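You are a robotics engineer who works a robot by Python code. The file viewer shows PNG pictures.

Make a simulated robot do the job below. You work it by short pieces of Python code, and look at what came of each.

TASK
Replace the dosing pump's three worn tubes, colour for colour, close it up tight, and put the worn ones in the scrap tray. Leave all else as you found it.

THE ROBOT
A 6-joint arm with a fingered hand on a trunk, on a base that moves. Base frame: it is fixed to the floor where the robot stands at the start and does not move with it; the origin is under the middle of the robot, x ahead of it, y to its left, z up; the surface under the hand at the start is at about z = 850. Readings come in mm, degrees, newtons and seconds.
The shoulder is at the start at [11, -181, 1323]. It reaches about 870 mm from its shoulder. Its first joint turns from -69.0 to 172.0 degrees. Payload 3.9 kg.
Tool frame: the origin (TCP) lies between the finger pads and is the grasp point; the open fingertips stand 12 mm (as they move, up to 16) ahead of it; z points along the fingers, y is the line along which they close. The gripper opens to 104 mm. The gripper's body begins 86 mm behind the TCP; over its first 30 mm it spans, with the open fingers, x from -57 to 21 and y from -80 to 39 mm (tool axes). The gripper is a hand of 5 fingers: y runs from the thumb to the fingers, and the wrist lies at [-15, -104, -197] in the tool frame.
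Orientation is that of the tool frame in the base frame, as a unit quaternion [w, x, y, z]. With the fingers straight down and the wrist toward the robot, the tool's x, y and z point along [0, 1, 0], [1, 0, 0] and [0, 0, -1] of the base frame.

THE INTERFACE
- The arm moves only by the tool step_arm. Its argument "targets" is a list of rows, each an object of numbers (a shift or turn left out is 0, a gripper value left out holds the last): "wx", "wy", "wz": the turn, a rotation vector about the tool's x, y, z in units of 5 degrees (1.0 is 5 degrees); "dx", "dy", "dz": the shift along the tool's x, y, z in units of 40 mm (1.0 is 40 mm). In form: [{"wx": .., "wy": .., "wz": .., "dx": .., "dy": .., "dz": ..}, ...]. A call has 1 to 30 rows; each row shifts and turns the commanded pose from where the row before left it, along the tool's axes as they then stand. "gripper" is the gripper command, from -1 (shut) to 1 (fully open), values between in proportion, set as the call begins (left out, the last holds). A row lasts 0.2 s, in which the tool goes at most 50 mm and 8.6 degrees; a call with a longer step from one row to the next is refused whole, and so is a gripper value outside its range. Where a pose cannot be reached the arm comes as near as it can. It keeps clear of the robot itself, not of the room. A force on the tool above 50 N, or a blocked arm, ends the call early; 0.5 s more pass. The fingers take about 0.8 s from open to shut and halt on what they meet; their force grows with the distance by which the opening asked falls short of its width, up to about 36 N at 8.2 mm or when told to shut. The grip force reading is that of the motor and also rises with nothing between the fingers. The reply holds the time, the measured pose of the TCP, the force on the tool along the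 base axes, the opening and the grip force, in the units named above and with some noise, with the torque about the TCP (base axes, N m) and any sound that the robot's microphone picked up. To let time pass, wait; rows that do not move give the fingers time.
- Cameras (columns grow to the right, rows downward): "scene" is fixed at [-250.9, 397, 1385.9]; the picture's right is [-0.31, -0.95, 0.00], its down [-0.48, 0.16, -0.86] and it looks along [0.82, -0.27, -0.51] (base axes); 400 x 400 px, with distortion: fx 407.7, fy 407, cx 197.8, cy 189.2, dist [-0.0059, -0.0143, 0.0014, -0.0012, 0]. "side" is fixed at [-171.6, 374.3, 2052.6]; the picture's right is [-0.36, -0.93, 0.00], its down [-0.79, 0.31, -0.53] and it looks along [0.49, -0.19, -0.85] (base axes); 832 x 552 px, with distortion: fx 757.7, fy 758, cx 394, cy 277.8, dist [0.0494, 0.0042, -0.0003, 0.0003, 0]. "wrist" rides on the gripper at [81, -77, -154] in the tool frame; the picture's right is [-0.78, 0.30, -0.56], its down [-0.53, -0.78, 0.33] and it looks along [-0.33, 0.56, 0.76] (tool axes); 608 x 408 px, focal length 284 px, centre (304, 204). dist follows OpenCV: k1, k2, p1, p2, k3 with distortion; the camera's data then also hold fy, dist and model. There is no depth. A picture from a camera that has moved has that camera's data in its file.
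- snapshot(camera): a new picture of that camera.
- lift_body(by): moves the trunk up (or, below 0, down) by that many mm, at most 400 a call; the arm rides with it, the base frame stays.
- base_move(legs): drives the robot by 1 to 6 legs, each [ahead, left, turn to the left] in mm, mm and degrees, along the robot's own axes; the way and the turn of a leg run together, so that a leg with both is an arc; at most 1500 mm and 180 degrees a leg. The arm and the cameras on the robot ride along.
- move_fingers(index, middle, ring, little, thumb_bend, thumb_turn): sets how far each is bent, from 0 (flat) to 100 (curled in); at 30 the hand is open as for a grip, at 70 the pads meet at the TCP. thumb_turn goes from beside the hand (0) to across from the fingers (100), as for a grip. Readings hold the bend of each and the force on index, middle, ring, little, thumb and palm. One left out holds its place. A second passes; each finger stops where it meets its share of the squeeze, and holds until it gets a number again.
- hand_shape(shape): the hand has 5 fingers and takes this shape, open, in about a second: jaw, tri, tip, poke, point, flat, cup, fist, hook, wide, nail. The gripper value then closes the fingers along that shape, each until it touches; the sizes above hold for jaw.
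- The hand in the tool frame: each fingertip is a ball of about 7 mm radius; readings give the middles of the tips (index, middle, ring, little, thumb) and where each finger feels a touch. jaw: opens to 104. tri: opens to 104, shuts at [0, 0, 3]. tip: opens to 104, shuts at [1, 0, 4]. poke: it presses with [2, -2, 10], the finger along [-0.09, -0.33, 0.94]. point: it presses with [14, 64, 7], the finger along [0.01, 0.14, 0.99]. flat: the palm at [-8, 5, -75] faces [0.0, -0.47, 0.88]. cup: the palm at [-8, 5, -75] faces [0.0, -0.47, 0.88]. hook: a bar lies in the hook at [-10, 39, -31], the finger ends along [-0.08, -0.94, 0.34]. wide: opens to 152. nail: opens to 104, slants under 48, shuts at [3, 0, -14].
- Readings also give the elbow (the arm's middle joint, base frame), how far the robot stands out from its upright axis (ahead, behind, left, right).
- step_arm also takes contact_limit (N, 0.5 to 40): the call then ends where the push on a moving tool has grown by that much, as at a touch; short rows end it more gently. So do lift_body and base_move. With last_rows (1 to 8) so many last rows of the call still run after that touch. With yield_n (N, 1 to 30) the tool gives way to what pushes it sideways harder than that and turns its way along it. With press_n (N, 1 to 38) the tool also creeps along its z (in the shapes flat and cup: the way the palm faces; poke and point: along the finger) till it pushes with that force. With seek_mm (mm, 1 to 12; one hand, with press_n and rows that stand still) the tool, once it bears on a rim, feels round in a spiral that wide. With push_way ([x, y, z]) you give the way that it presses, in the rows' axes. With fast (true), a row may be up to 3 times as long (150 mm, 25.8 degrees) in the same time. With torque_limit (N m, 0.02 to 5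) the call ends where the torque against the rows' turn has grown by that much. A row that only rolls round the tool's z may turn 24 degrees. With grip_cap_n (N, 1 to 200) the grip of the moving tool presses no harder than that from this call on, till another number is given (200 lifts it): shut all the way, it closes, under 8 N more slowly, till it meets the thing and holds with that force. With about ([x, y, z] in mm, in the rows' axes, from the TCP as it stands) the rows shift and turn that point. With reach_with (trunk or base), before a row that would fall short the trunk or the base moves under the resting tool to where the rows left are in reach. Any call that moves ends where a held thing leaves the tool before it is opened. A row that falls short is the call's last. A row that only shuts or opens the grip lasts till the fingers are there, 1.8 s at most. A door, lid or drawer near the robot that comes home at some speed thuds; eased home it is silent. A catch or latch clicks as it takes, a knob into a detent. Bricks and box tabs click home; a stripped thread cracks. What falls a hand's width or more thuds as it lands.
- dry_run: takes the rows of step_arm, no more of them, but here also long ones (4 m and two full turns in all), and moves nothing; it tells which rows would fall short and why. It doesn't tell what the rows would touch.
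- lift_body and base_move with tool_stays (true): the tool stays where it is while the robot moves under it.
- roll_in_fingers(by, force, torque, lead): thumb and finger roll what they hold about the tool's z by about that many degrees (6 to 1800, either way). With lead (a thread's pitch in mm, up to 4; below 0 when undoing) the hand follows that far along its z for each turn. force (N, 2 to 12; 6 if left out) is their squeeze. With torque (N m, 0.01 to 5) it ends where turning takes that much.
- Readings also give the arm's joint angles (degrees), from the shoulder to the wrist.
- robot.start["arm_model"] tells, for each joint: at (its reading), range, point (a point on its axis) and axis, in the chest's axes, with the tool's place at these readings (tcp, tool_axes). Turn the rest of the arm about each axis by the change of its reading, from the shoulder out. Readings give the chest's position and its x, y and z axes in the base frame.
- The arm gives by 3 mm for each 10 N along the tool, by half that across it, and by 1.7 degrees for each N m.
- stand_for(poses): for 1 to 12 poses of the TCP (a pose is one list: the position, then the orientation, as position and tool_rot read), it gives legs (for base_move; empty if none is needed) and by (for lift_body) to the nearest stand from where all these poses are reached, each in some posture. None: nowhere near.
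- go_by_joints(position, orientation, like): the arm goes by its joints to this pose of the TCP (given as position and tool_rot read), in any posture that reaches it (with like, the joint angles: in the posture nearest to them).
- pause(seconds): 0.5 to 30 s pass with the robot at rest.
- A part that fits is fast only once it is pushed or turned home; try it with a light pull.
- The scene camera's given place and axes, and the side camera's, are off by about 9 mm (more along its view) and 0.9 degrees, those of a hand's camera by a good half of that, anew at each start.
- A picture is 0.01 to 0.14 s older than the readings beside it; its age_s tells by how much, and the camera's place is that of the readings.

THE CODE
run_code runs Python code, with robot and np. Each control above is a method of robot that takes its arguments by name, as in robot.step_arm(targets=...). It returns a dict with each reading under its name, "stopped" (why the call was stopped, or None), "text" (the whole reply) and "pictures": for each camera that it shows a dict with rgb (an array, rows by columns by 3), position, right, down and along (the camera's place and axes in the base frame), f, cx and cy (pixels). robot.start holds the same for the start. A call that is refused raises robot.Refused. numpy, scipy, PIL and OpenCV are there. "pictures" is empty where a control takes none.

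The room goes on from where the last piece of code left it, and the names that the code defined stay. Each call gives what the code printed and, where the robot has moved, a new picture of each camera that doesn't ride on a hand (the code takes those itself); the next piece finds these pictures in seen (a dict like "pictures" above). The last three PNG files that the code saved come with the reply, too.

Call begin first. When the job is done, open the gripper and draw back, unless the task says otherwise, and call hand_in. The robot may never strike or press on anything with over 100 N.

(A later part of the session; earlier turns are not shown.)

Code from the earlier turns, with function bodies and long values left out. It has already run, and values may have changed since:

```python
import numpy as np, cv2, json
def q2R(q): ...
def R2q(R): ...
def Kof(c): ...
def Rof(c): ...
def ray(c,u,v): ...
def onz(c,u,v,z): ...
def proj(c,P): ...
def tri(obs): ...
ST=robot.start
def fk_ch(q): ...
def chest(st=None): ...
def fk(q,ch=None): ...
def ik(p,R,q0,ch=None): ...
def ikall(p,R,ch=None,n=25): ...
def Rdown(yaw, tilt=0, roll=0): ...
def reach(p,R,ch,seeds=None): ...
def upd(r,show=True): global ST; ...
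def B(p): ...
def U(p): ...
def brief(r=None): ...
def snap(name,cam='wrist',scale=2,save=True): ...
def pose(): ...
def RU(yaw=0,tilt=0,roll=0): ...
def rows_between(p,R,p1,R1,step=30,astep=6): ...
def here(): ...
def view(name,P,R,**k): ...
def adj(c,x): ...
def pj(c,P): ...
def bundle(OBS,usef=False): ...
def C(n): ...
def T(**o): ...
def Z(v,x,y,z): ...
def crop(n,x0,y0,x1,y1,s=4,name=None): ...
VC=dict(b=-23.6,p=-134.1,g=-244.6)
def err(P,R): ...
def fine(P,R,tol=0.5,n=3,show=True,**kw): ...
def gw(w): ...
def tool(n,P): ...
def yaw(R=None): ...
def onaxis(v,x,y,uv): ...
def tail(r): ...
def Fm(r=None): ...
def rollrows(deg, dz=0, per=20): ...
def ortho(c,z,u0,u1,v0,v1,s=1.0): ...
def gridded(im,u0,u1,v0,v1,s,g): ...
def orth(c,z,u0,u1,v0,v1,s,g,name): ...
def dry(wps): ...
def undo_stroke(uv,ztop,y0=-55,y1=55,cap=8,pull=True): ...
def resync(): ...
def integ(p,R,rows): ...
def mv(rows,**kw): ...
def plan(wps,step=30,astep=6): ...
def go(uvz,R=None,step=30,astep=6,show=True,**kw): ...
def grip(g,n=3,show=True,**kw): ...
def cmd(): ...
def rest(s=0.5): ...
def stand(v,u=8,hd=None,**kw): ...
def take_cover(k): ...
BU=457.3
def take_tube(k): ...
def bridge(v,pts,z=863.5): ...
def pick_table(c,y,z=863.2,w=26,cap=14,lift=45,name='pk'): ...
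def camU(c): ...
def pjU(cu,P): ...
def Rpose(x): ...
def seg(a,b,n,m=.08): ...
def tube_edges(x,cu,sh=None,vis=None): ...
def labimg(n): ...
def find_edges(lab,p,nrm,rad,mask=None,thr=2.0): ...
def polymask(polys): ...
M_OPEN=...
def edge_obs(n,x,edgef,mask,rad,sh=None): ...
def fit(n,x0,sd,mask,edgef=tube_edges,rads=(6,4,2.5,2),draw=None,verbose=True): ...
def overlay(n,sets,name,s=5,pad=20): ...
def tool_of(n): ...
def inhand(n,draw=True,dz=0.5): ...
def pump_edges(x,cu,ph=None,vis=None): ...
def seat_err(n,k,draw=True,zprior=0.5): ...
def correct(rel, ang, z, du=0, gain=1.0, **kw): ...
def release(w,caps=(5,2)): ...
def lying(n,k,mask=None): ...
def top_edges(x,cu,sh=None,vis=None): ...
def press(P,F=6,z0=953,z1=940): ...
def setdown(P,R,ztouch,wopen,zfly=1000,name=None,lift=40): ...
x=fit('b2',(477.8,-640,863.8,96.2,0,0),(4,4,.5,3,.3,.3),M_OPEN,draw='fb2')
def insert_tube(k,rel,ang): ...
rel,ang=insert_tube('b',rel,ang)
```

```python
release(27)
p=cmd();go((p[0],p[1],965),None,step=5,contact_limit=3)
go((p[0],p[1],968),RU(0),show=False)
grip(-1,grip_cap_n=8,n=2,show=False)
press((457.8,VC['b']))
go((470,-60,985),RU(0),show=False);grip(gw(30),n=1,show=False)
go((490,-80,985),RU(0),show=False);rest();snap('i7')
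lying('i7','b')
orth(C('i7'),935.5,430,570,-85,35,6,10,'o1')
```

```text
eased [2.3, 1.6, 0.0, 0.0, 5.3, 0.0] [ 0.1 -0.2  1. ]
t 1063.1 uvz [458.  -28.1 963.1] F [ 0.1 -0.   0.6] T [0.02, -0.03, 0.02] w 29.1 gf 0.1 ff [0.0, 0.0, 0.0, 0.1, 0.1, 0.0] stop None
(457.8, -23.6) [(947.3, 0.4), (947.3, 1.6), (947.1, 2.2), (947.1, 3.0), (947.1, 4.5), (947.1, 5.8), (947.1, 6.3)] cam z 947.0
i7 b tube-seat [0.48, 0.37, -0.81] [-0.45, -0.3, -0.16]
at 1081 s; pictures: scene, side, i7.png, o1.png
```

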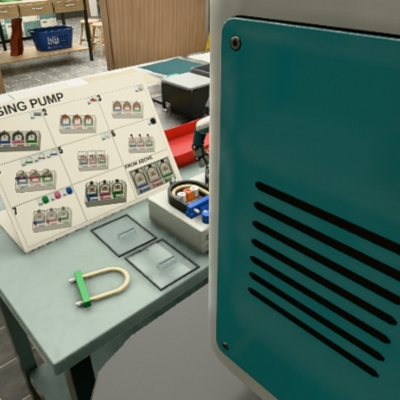

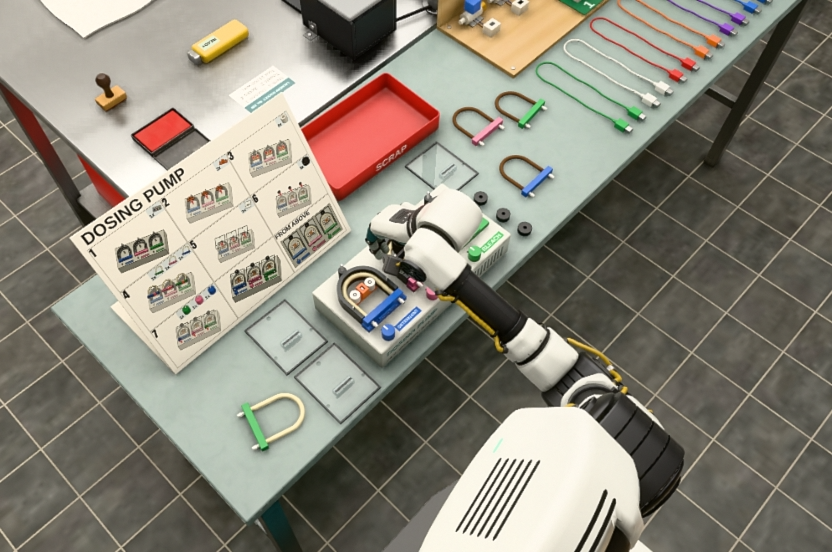

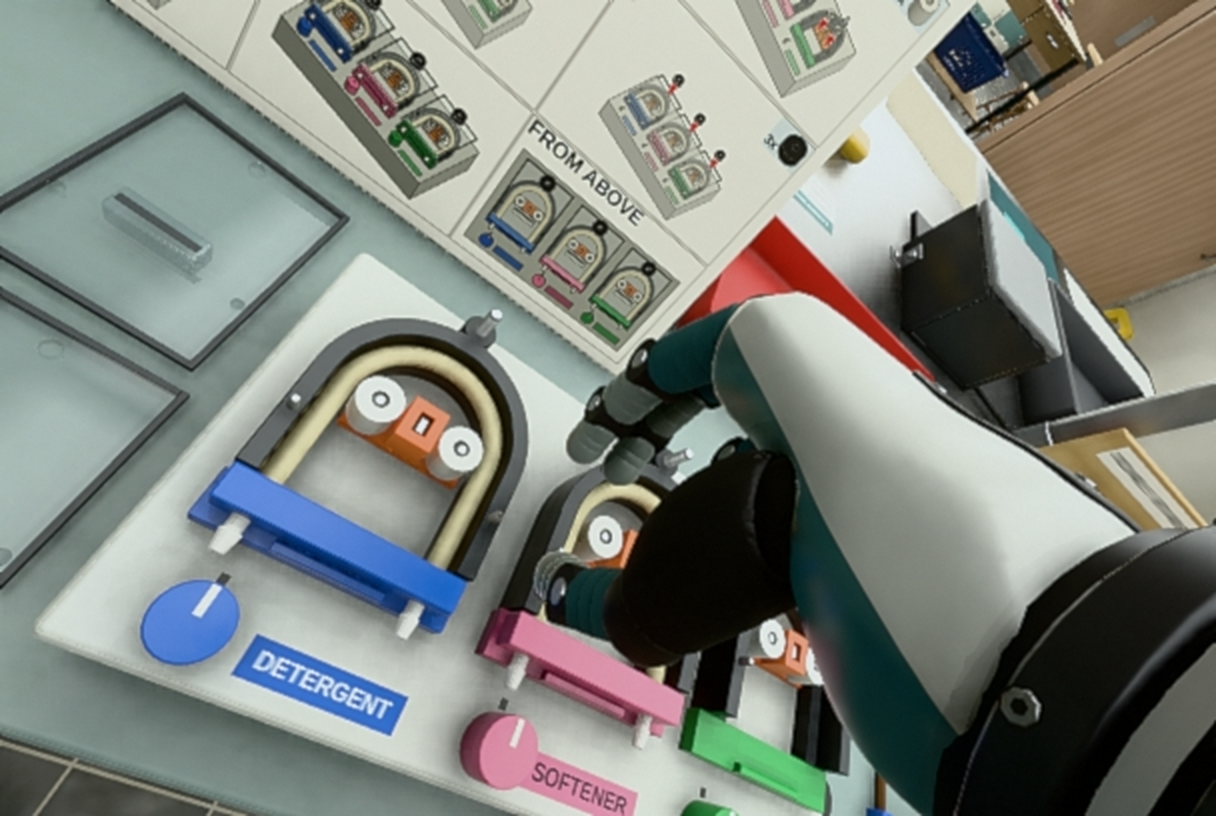

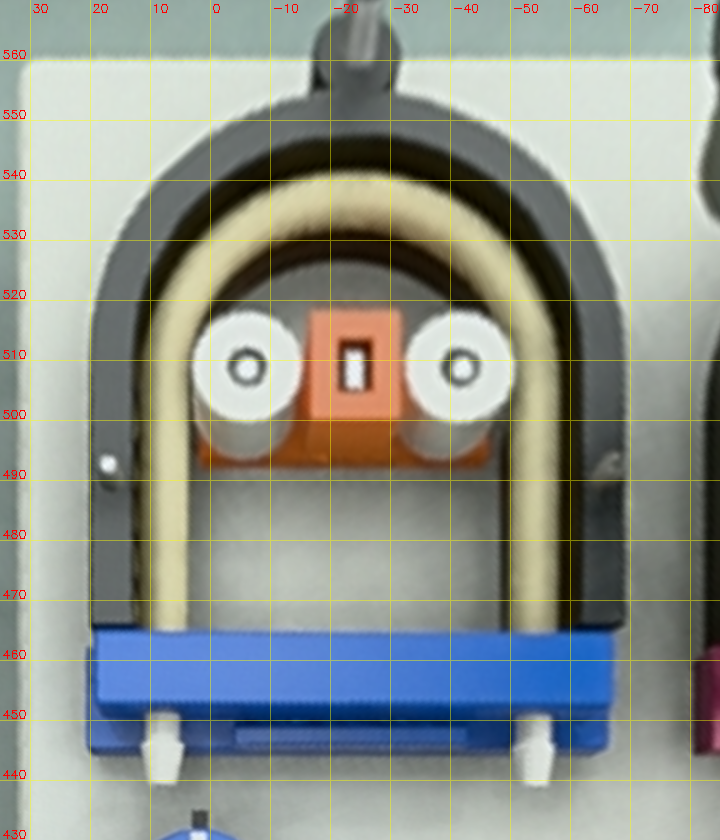

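```python
go((480,-40,1010),RU(0),show=False)
view('l1',(450,-40,1010),RU(85))
c=C('l1');print([Z('l1',x,y,0) for x,y in[(0,0),(0,400),(0,800),(300,0),(300,300)]])
orth(c,0,-500,900,0,1400,.6,100,'o1')
```

```text
t 1085.0 uvz [ 449.9  -40.7 1008.5] F [0.2 0.4 0.1] T [0.0, 0.01, -0.01] w 31.6 gf 0.0 ff [0.0, 0.0, 0.0, 0.1, 0.0, 0.1] stop None
[array([-457.3,  792.4,    0. ]), array([-26.6, 145.7,   0. ]), array([ 278.5, -312.3,    0. ]), array([-171.9, 1297.9,    0. ]), array([218.3, 549. ,   0. ])]
at 1085 s; pictures: scene, side, l1.png, o1.png
```

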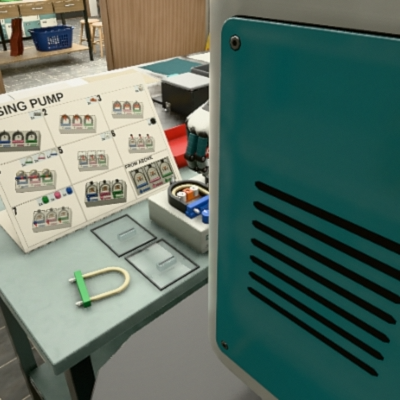

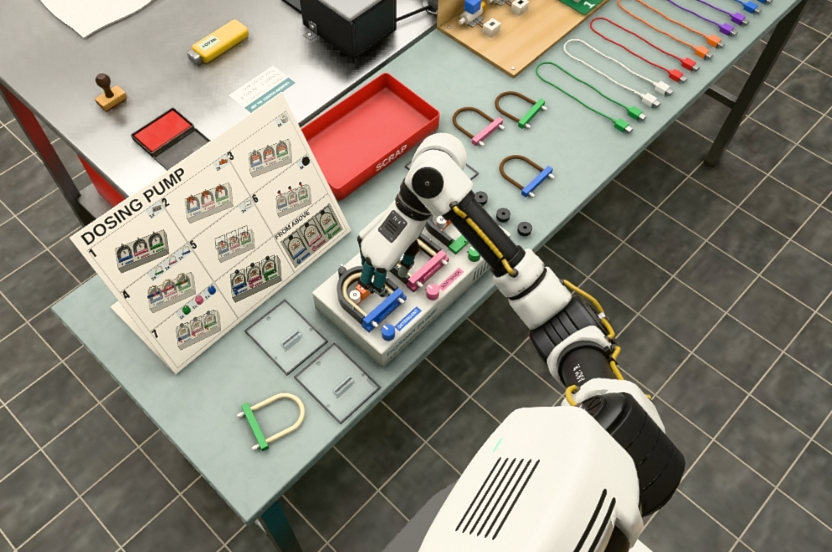

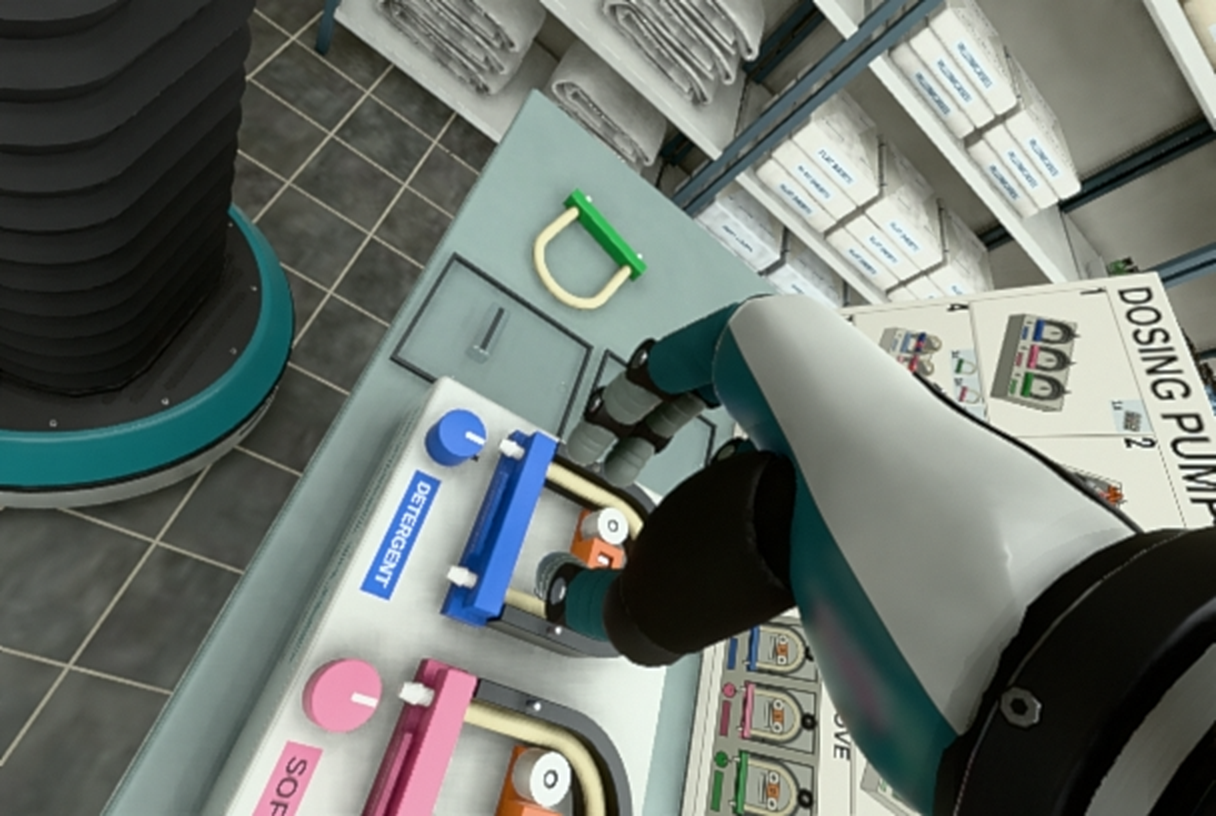

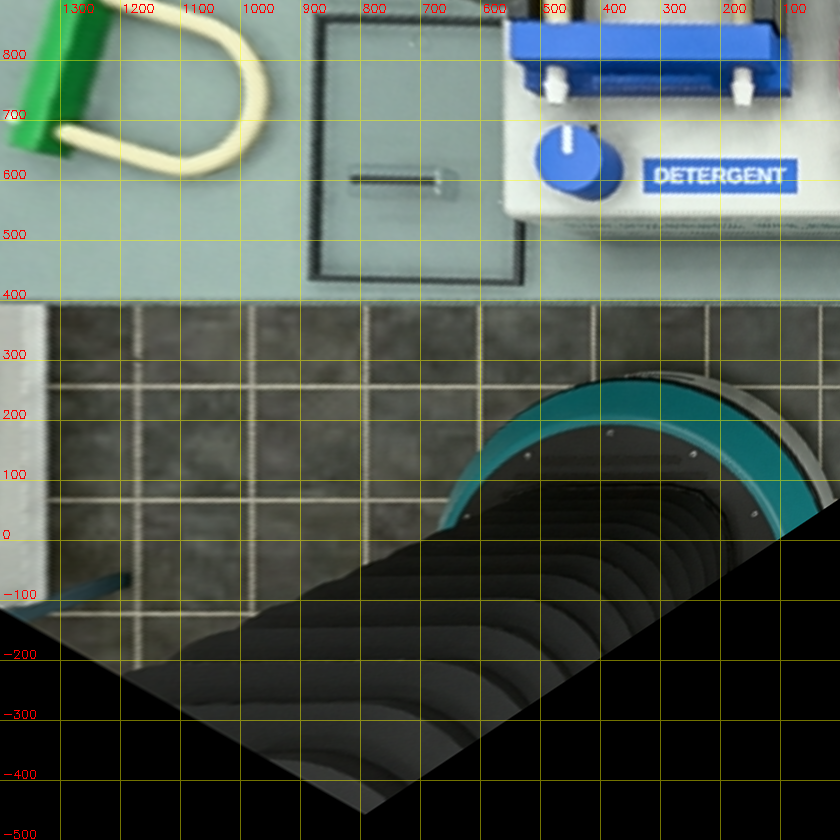

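```python
go((470,-50,1010),RU(40),show=False);go((480,-60,1010),RU(0),show=False)
stand(610)
d=dry([((480,255,960),RU(-50)),((465,262,915),RU(-107)),((480,255,915),RU(-107)),((480,255,860),RU(-107))]);print(d)
if d.startswith('every'):
    go((480,255,960),RU(-50),show=False);go((465,265,915),RU(-107),show=False);rest();snap('n1')
    x=fit('n1',(480.5,255.7,863.8,-107,0,0),(4,4,.5,3,.3,.3),M_OPEN,draw='fn1')
```

```text
base [  4.7 610.6   0. ] 0.4 tcp [ 481.3  273.5 1009.7] -0.0 None
every row is in reach
n1 fit [482.23, 255.41, 863.41, -107.08, -0.31, 0.14] n 168 med 0.08 sd [0.16, 0.13, 0.34, 0.17, 0.17, 0.24]
at 1098 s; pictures: scene, side, n1.png, fn1.png
```

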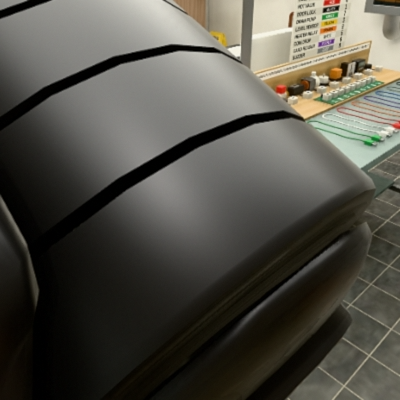

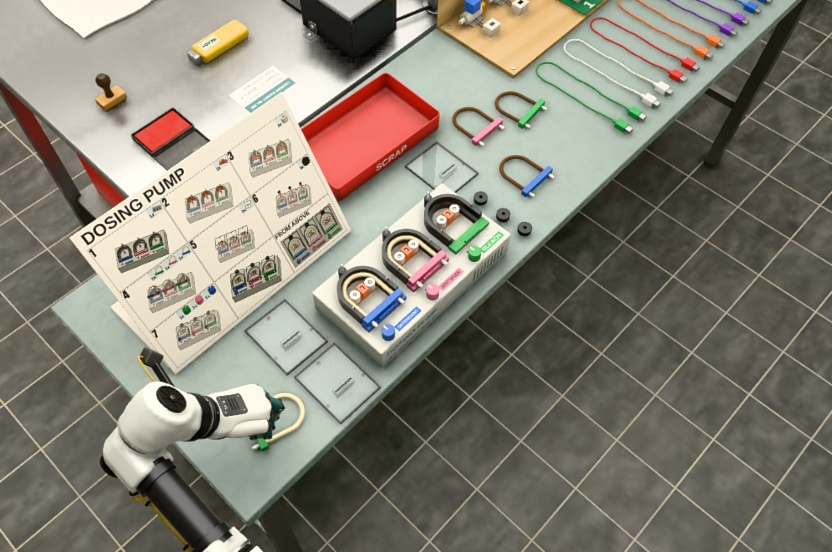

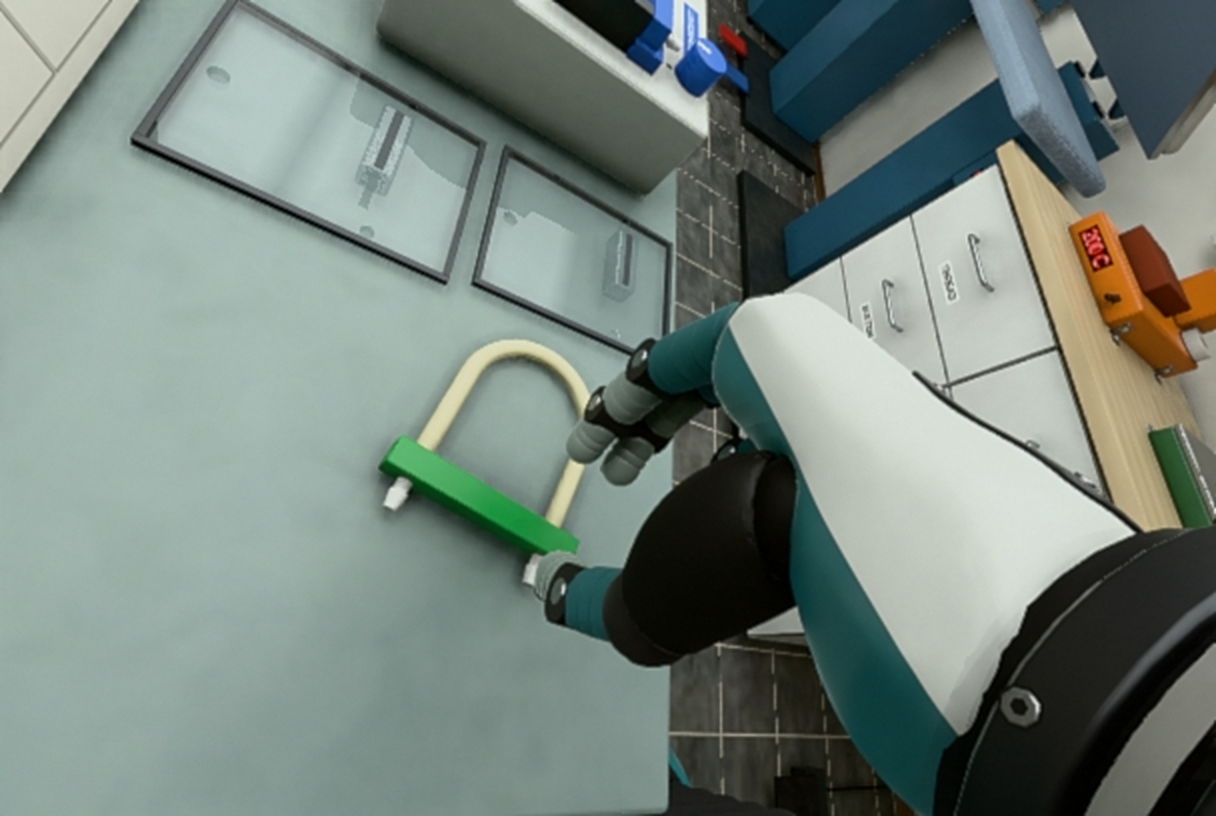

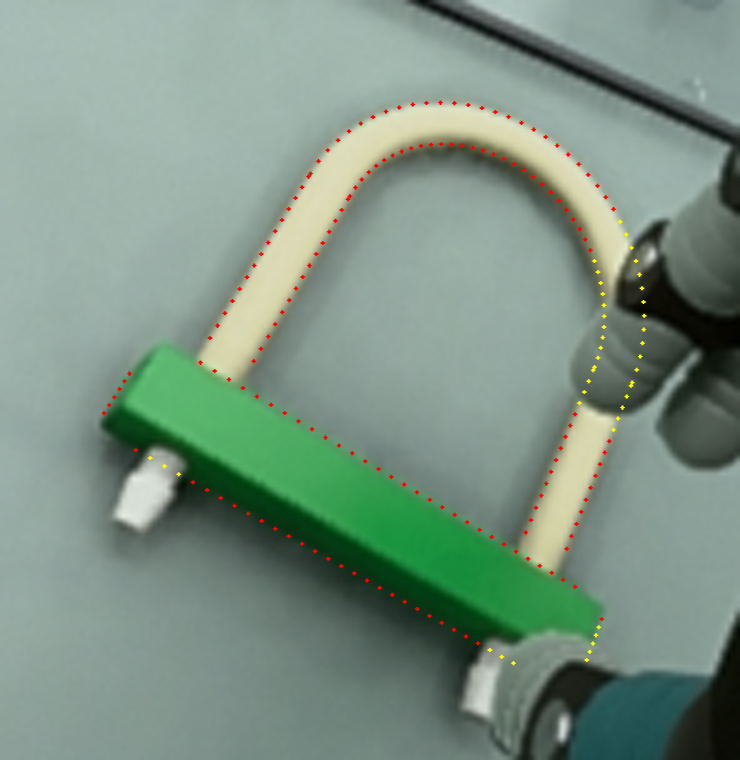

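```python
ok=pick_table((481.5,255.5),-107,z=863.5,name='n2',lift=60)
if ok:
    go((480,265,960),RU(-50),step=15,show=False)
    go((480,300,1000),RU(0),step=15,show=False)
    stand(60)
    go((BU+1,VC['g'],985),RU(-1),step=15,show=False)
    go((BU+1,VC['g'],958),RU(-1),step=5,contact_limit=3);rest();snap('i1')
    rel,ang=seat_err('i1','g')
```

```text
t 1107.2 uvz [481.7 254.4 864.2] F [ 0.3 -0.9  0. ] T [-0.01, 0.03, 0.02] w 7.9 gf 14.4 ff [6.4, 7.6, 0.1, 0.0, 13.9, 0.0] stop None
  tips [[8.3, 12.0, 3.2], [-9.7, 11.2, 4.6], [-25.0, -6.9, -62.5], [-36.4, -8.0, -68.3], [0.7, -11.1, 2.4]] [[7.3, 7.7, 2.7], [-8.8, 6.0, 3.0], None, None, [-0.3, -5.6, 3.2]]
t 1110.0 uvz [481.3 255.5 924.5] F [ 0.2  0.  -0.9] T [0.04, 0.01, -0.02] w 7.7 gf 14.5 ff [6.1, 7.6, 0.0, 0.0, 13.7, 0.1] stop None
base [ 7.2 57.   0. ] 0.4 tcp [ 480.2 -253.9  999.1] -0.2 None
t 1122.9 uvz [ 458.9 -243.1  957.5] F [-0.3 -0.2 -0.8] T [0.02, -0.02, -0.01] w 7.6 gf 14.1 ff [5.7, 8.2, 0.0, 0.0, 14.1, 0.0] stop None
i1 tube-seat [0.75, 0.34, 21.03] ypr [-3.97, -0.69, 0.12] | pump [0.6 0.5 1.1 0.  0.1 0.1] tube-tcp [ 0.5 -0.9  0.4]
at 1123 s; pictures: scene, side, n22.png, i1.png, fi1.png
```

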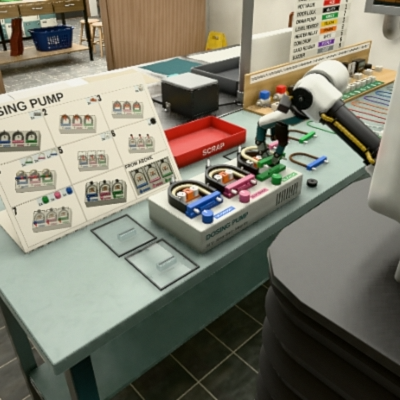

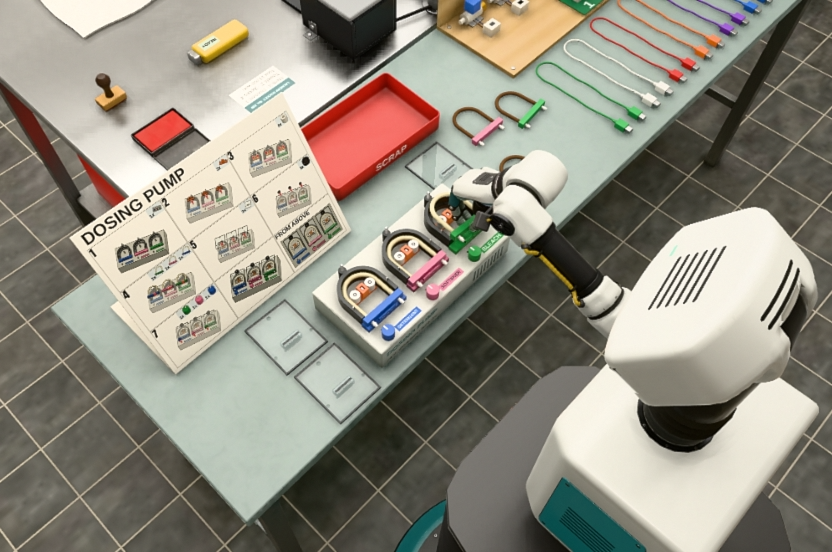

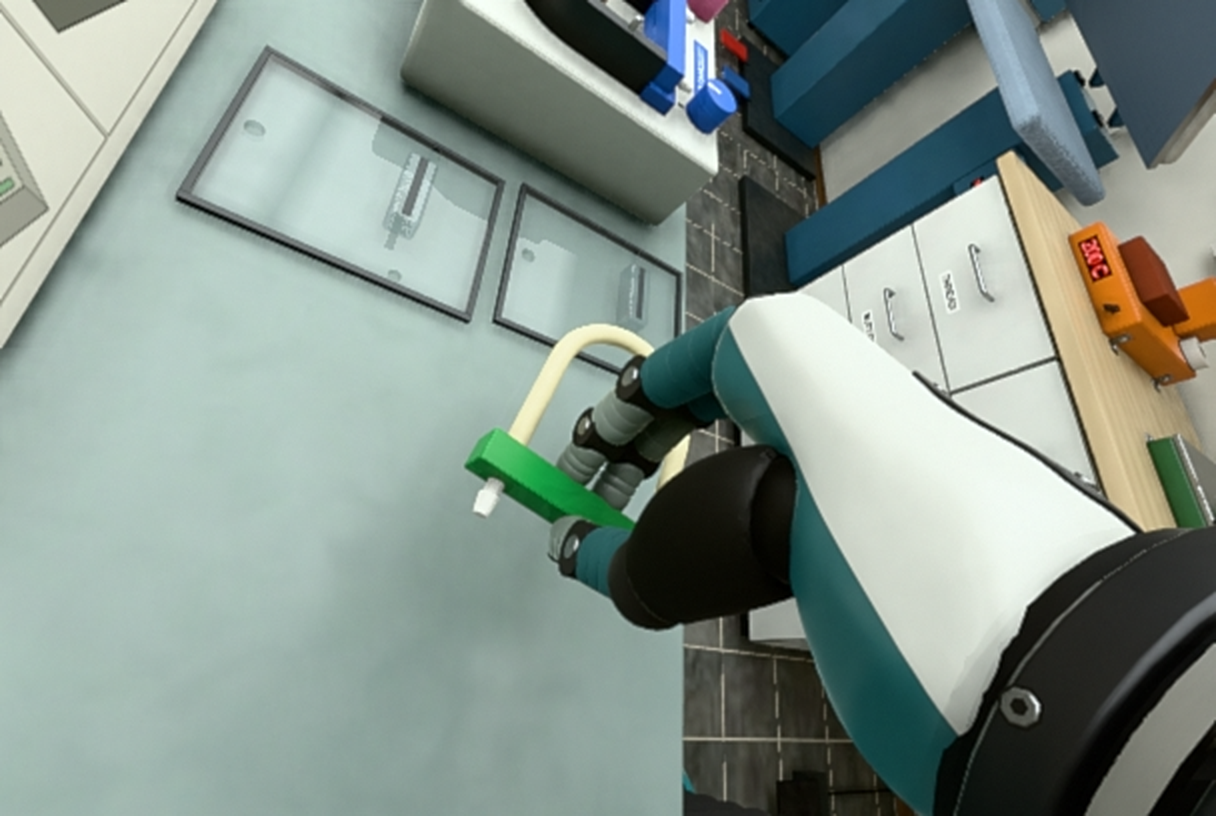

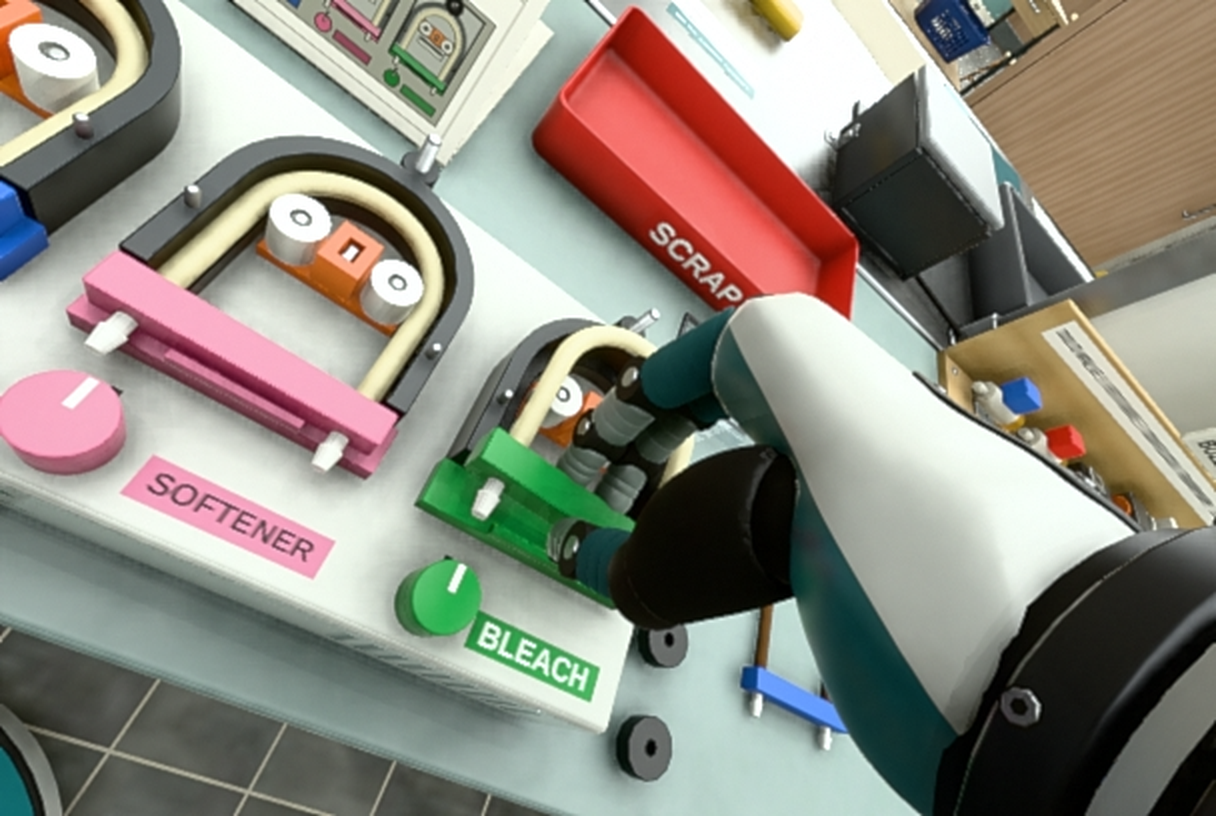

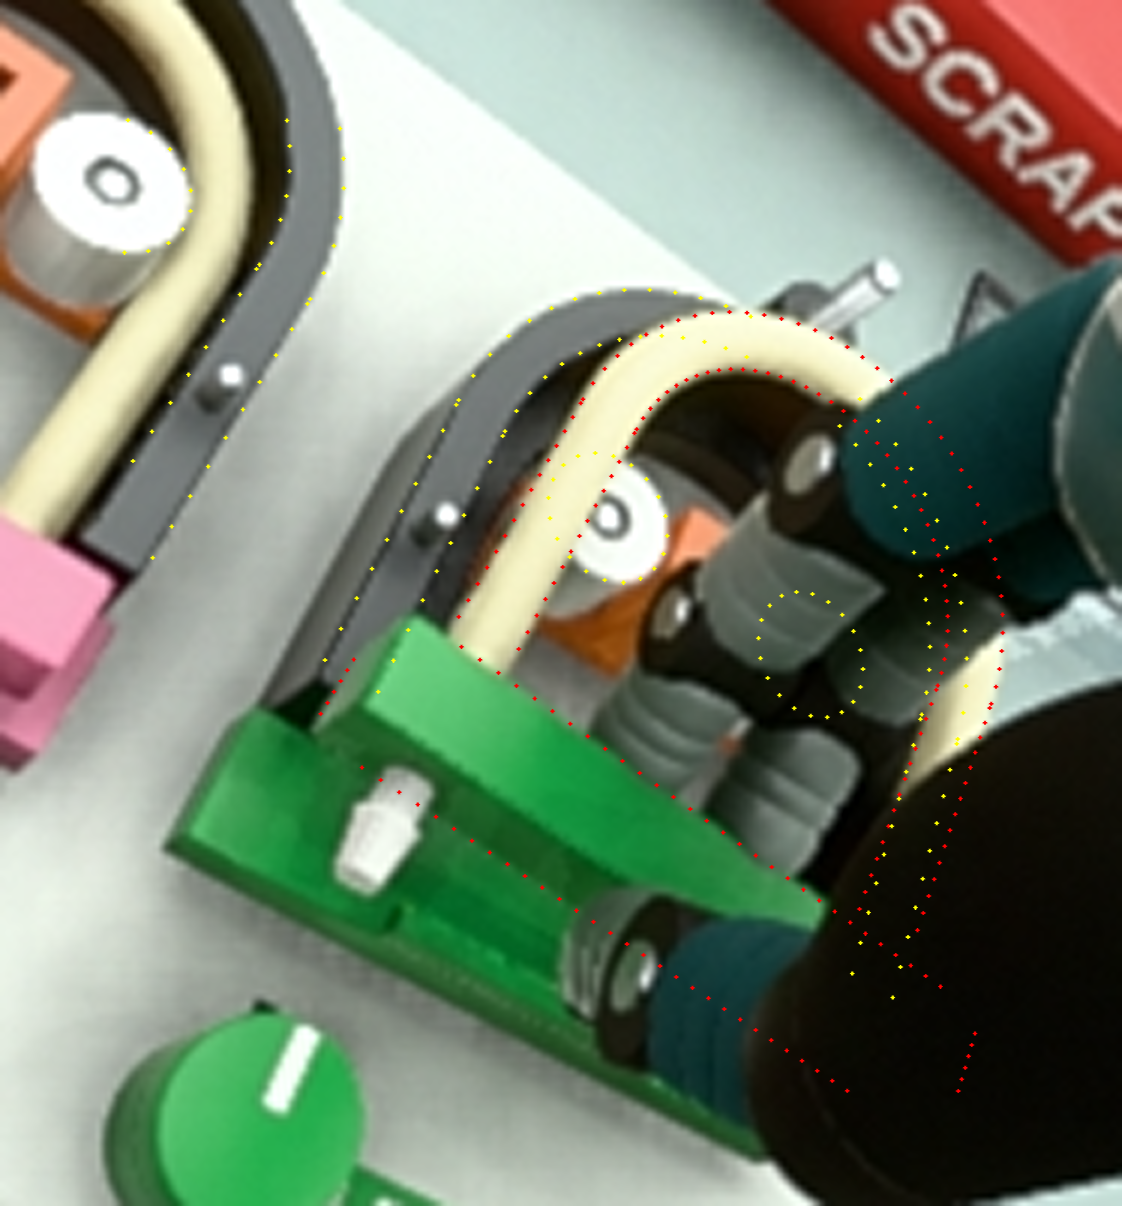

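```python
k='g'
correct(rel,ang*[1,.6,.4],18,du=-0.4,step=2,contact_limit=3);rest();snap('i2',save=False)
rel,ang=seat_err('i2',k,draw=False)
if abs(rel[1])>1.0 or abs(ang[0])>.8 or abs(rel[0]+.4)>1.0:
    correct(rel,ang*[.8,0,0],16,du=-0.4,step=2,contact_limit=3);rest();snap('i2',save=False)
    rel,ang=seat_err('i2',k,draw=False)
correct(rel*[.7,.7,1],ang*[.6,0,0],10,du=-.4,step=.8,contact_limit=2.5);st=ST['stopped'];rest();print(here(),Fm(),bool(st));snap('i3',save=False)
rel,ang=seat_err('i3',k)
if not st:
    correct(rel*[.7,.7,1],ang*0,-2.5,du=0,step=.7,contact_limit=2.8);st=ST['stopped'];rest();print(here(),Fm(),bool(st));snap('i4');crop('i4',380,250,760,630,5)
```

```text
i2 tube-seat [-0.4, -0.3, 18.7] ypr [-0.3, 0.08, 0.21] | pump [0.1 1.1 0.4 0.1 0.  0. ] tube-tcp [ 0.4 -0.4  0.3]
[ 457.  -244.3  944.9] [ 0.5 -0.2 -0.1] False
i3 tube-seat [-0.85, 0.13, 10.06] ypr [-0.03, 0.01, 0.24] | pump [0.1 1.2 1.5 0.  0.1 0. ] tube-tcp [ 0.1 -0.3  0.6]
[ 456.7 -243.5  935.8] [-0.7 -0.6  1.6] True
at 1133 s; pictures: scene, side, fi3.png, i4.png, i4c.png
```

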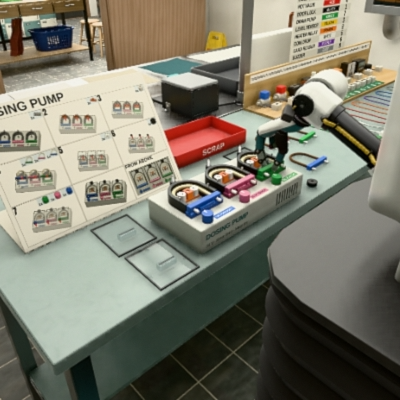

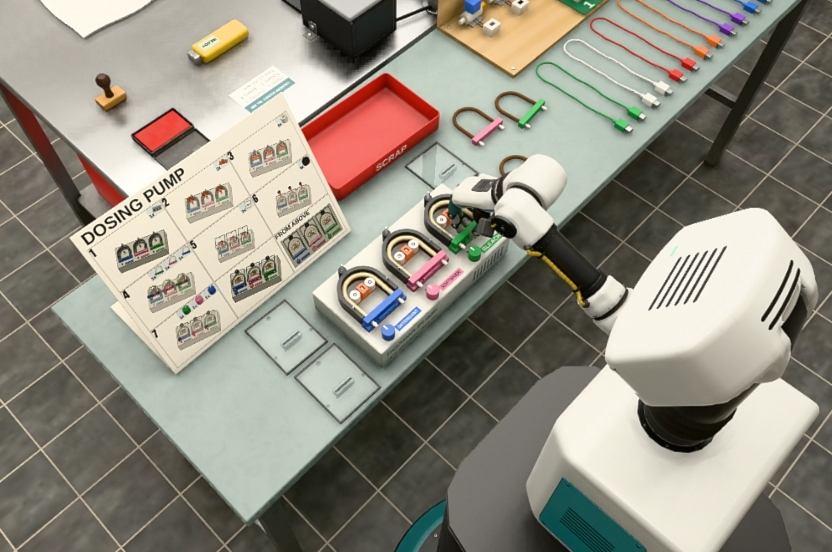

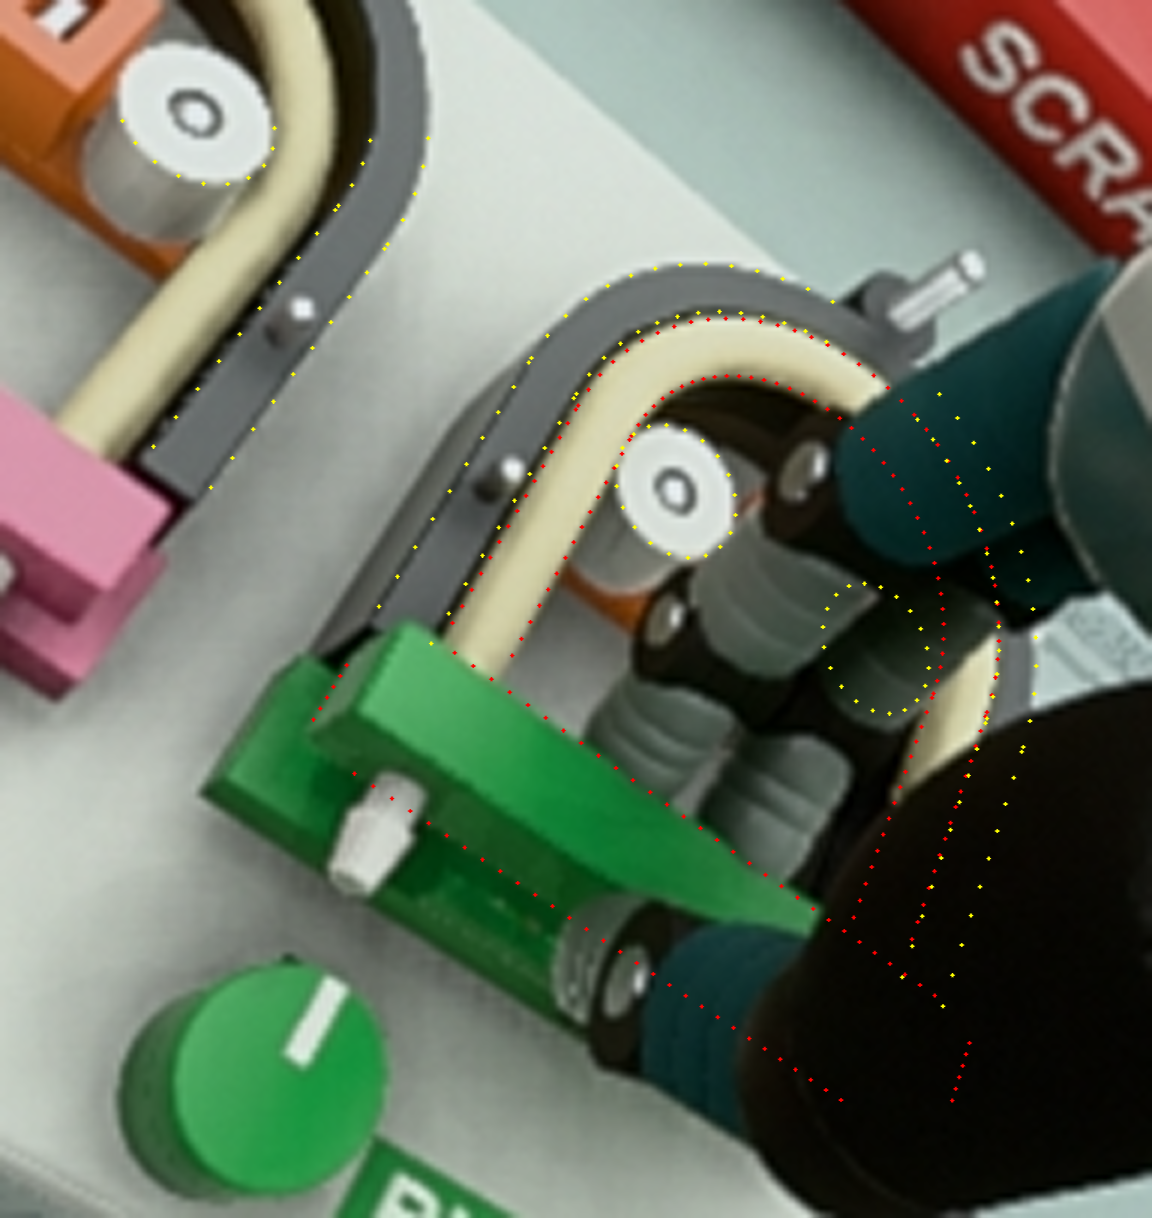

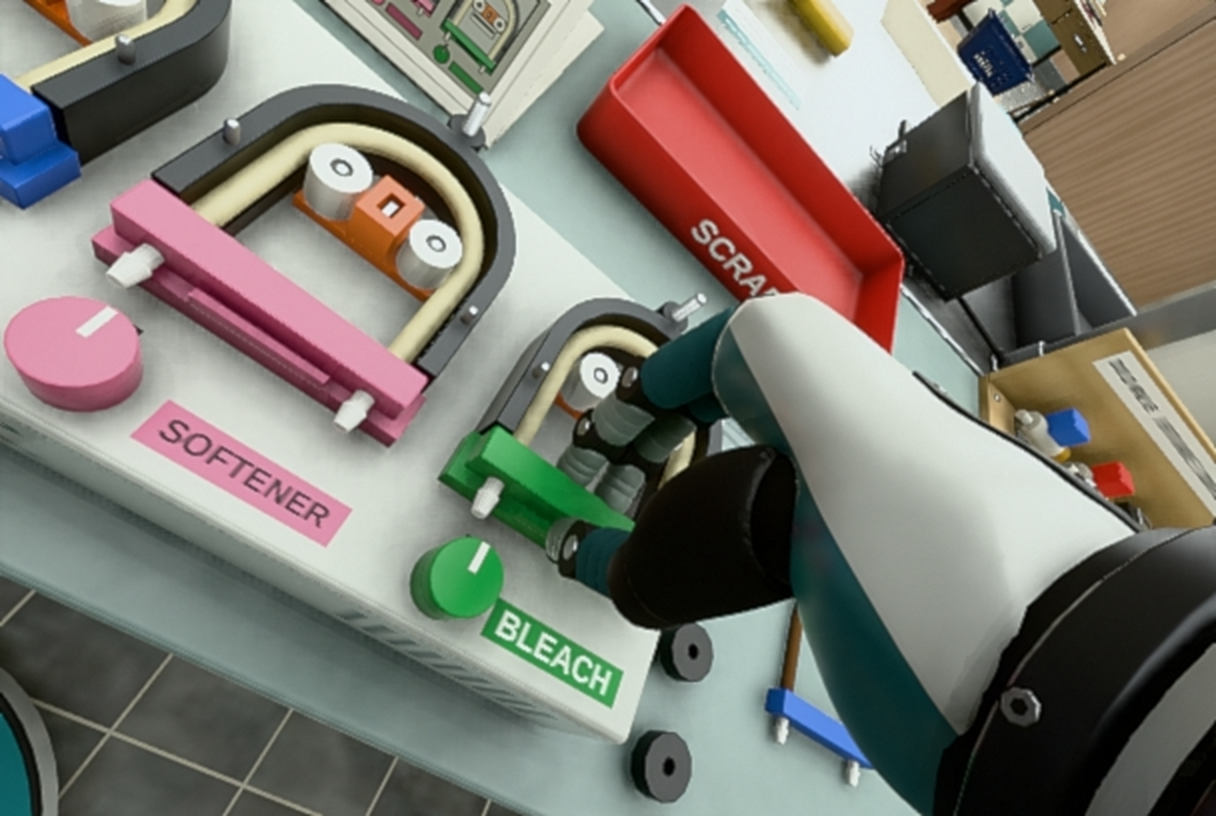

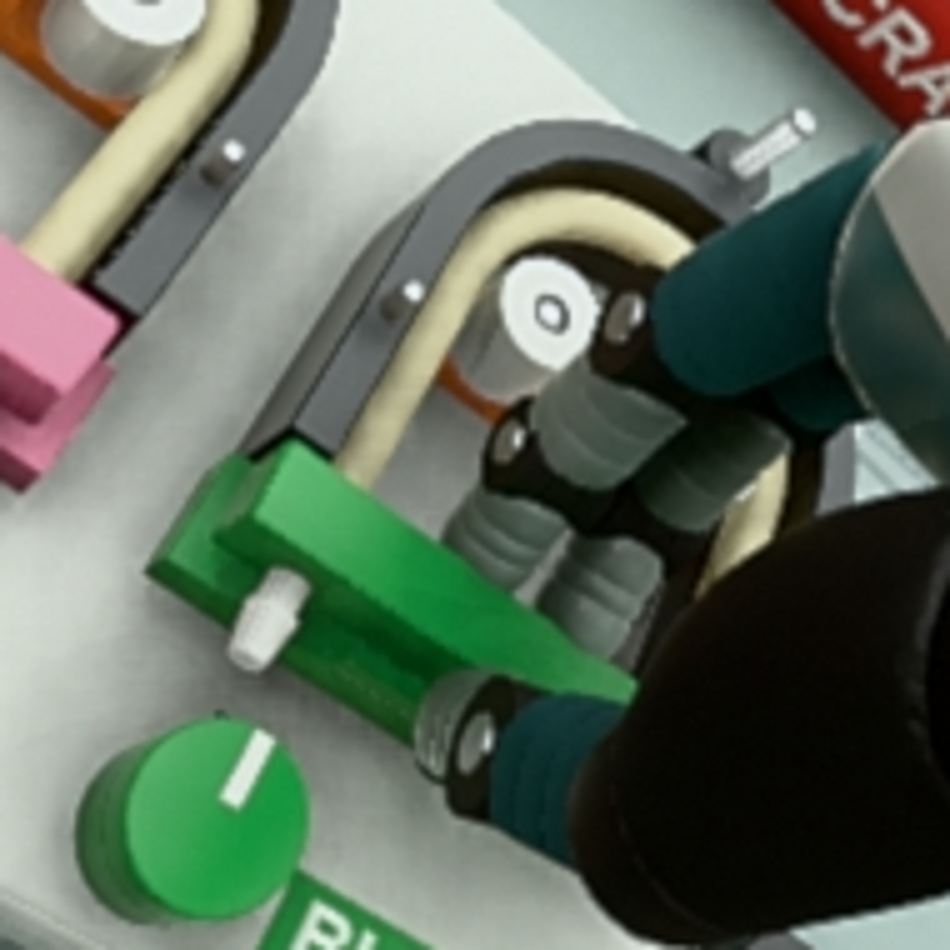

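```python
release(27)
p=cmd();go((p[0],p[1],965),None,step=5,contact_limit=3)
go((p[0],p[1],968),RU(0),show=False)
grip(-1,grip_cap_n=8,n=2,show=False)
press((457.8,VC['g']))
go((470,-280,985),RU(0),show=False);grip(gw(30),n=1,show=False)
go((490,-300,985),RU(0),show=False);rest();snap('i8',save=False)
lying('i8','g');lying('i8','p')
orth(C('i8'),935.5,430,570,-305,-185,6,10,'o1')
view('i9',(500,-250,1010),RU(62))
for k in 'bpg': lying('i9',k)
```

```text
eased [1.2, 2.5, 0.0, 0.0, 4.0, 0.0] [ 0.5 -0.1  1.3]
t 1137.5 uvz [ 455.3 -244.2  964.2] F [ 0.7 -0.4  0.3] T [0.02, 0.01, 0.01] w 26.2 gf 0.0 ff [0.0, 0.0, 0.0, 0.0, 0.0, 0.1] stop None
(457.8, -244.6) [(948.3, 1.0), (948.3, 1.2), (948.2, 2.8), (948.2, 4.2), (948.1, 6.7)] cam z 948.5
i8 g tube-seat [-0.68, -0.47, -0.56] [0.12, -0.48, -0.0]
i8 p tube-seat [-0.32, 1.14, -1.02] [-0.37, -0.57, 0.13]
t 1158.1 uvz [ 499.  -249.3 1009.6] F [-0.1 -0.5  0. ] T [0.0, -0.02, -0.02] w 30.9 gf 0.1 ff [0.0, 0.0, 0.0, 0.0, 0.0, 0.0] stop None
i9 b tube-seat [0.15, 0.58, 0.15] [-0.32, -0.18, 0.27]
i9 p tube-seat [-0.52, 0.73, 0.65] [-0.34, 0.02, 0.24]
i9 g tube-seat [-0.23, -0.49, -1.5] [0.37, -0.37, 1.03]
at 1159 s; pictures: scene, side, o1.png, i9.png
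```

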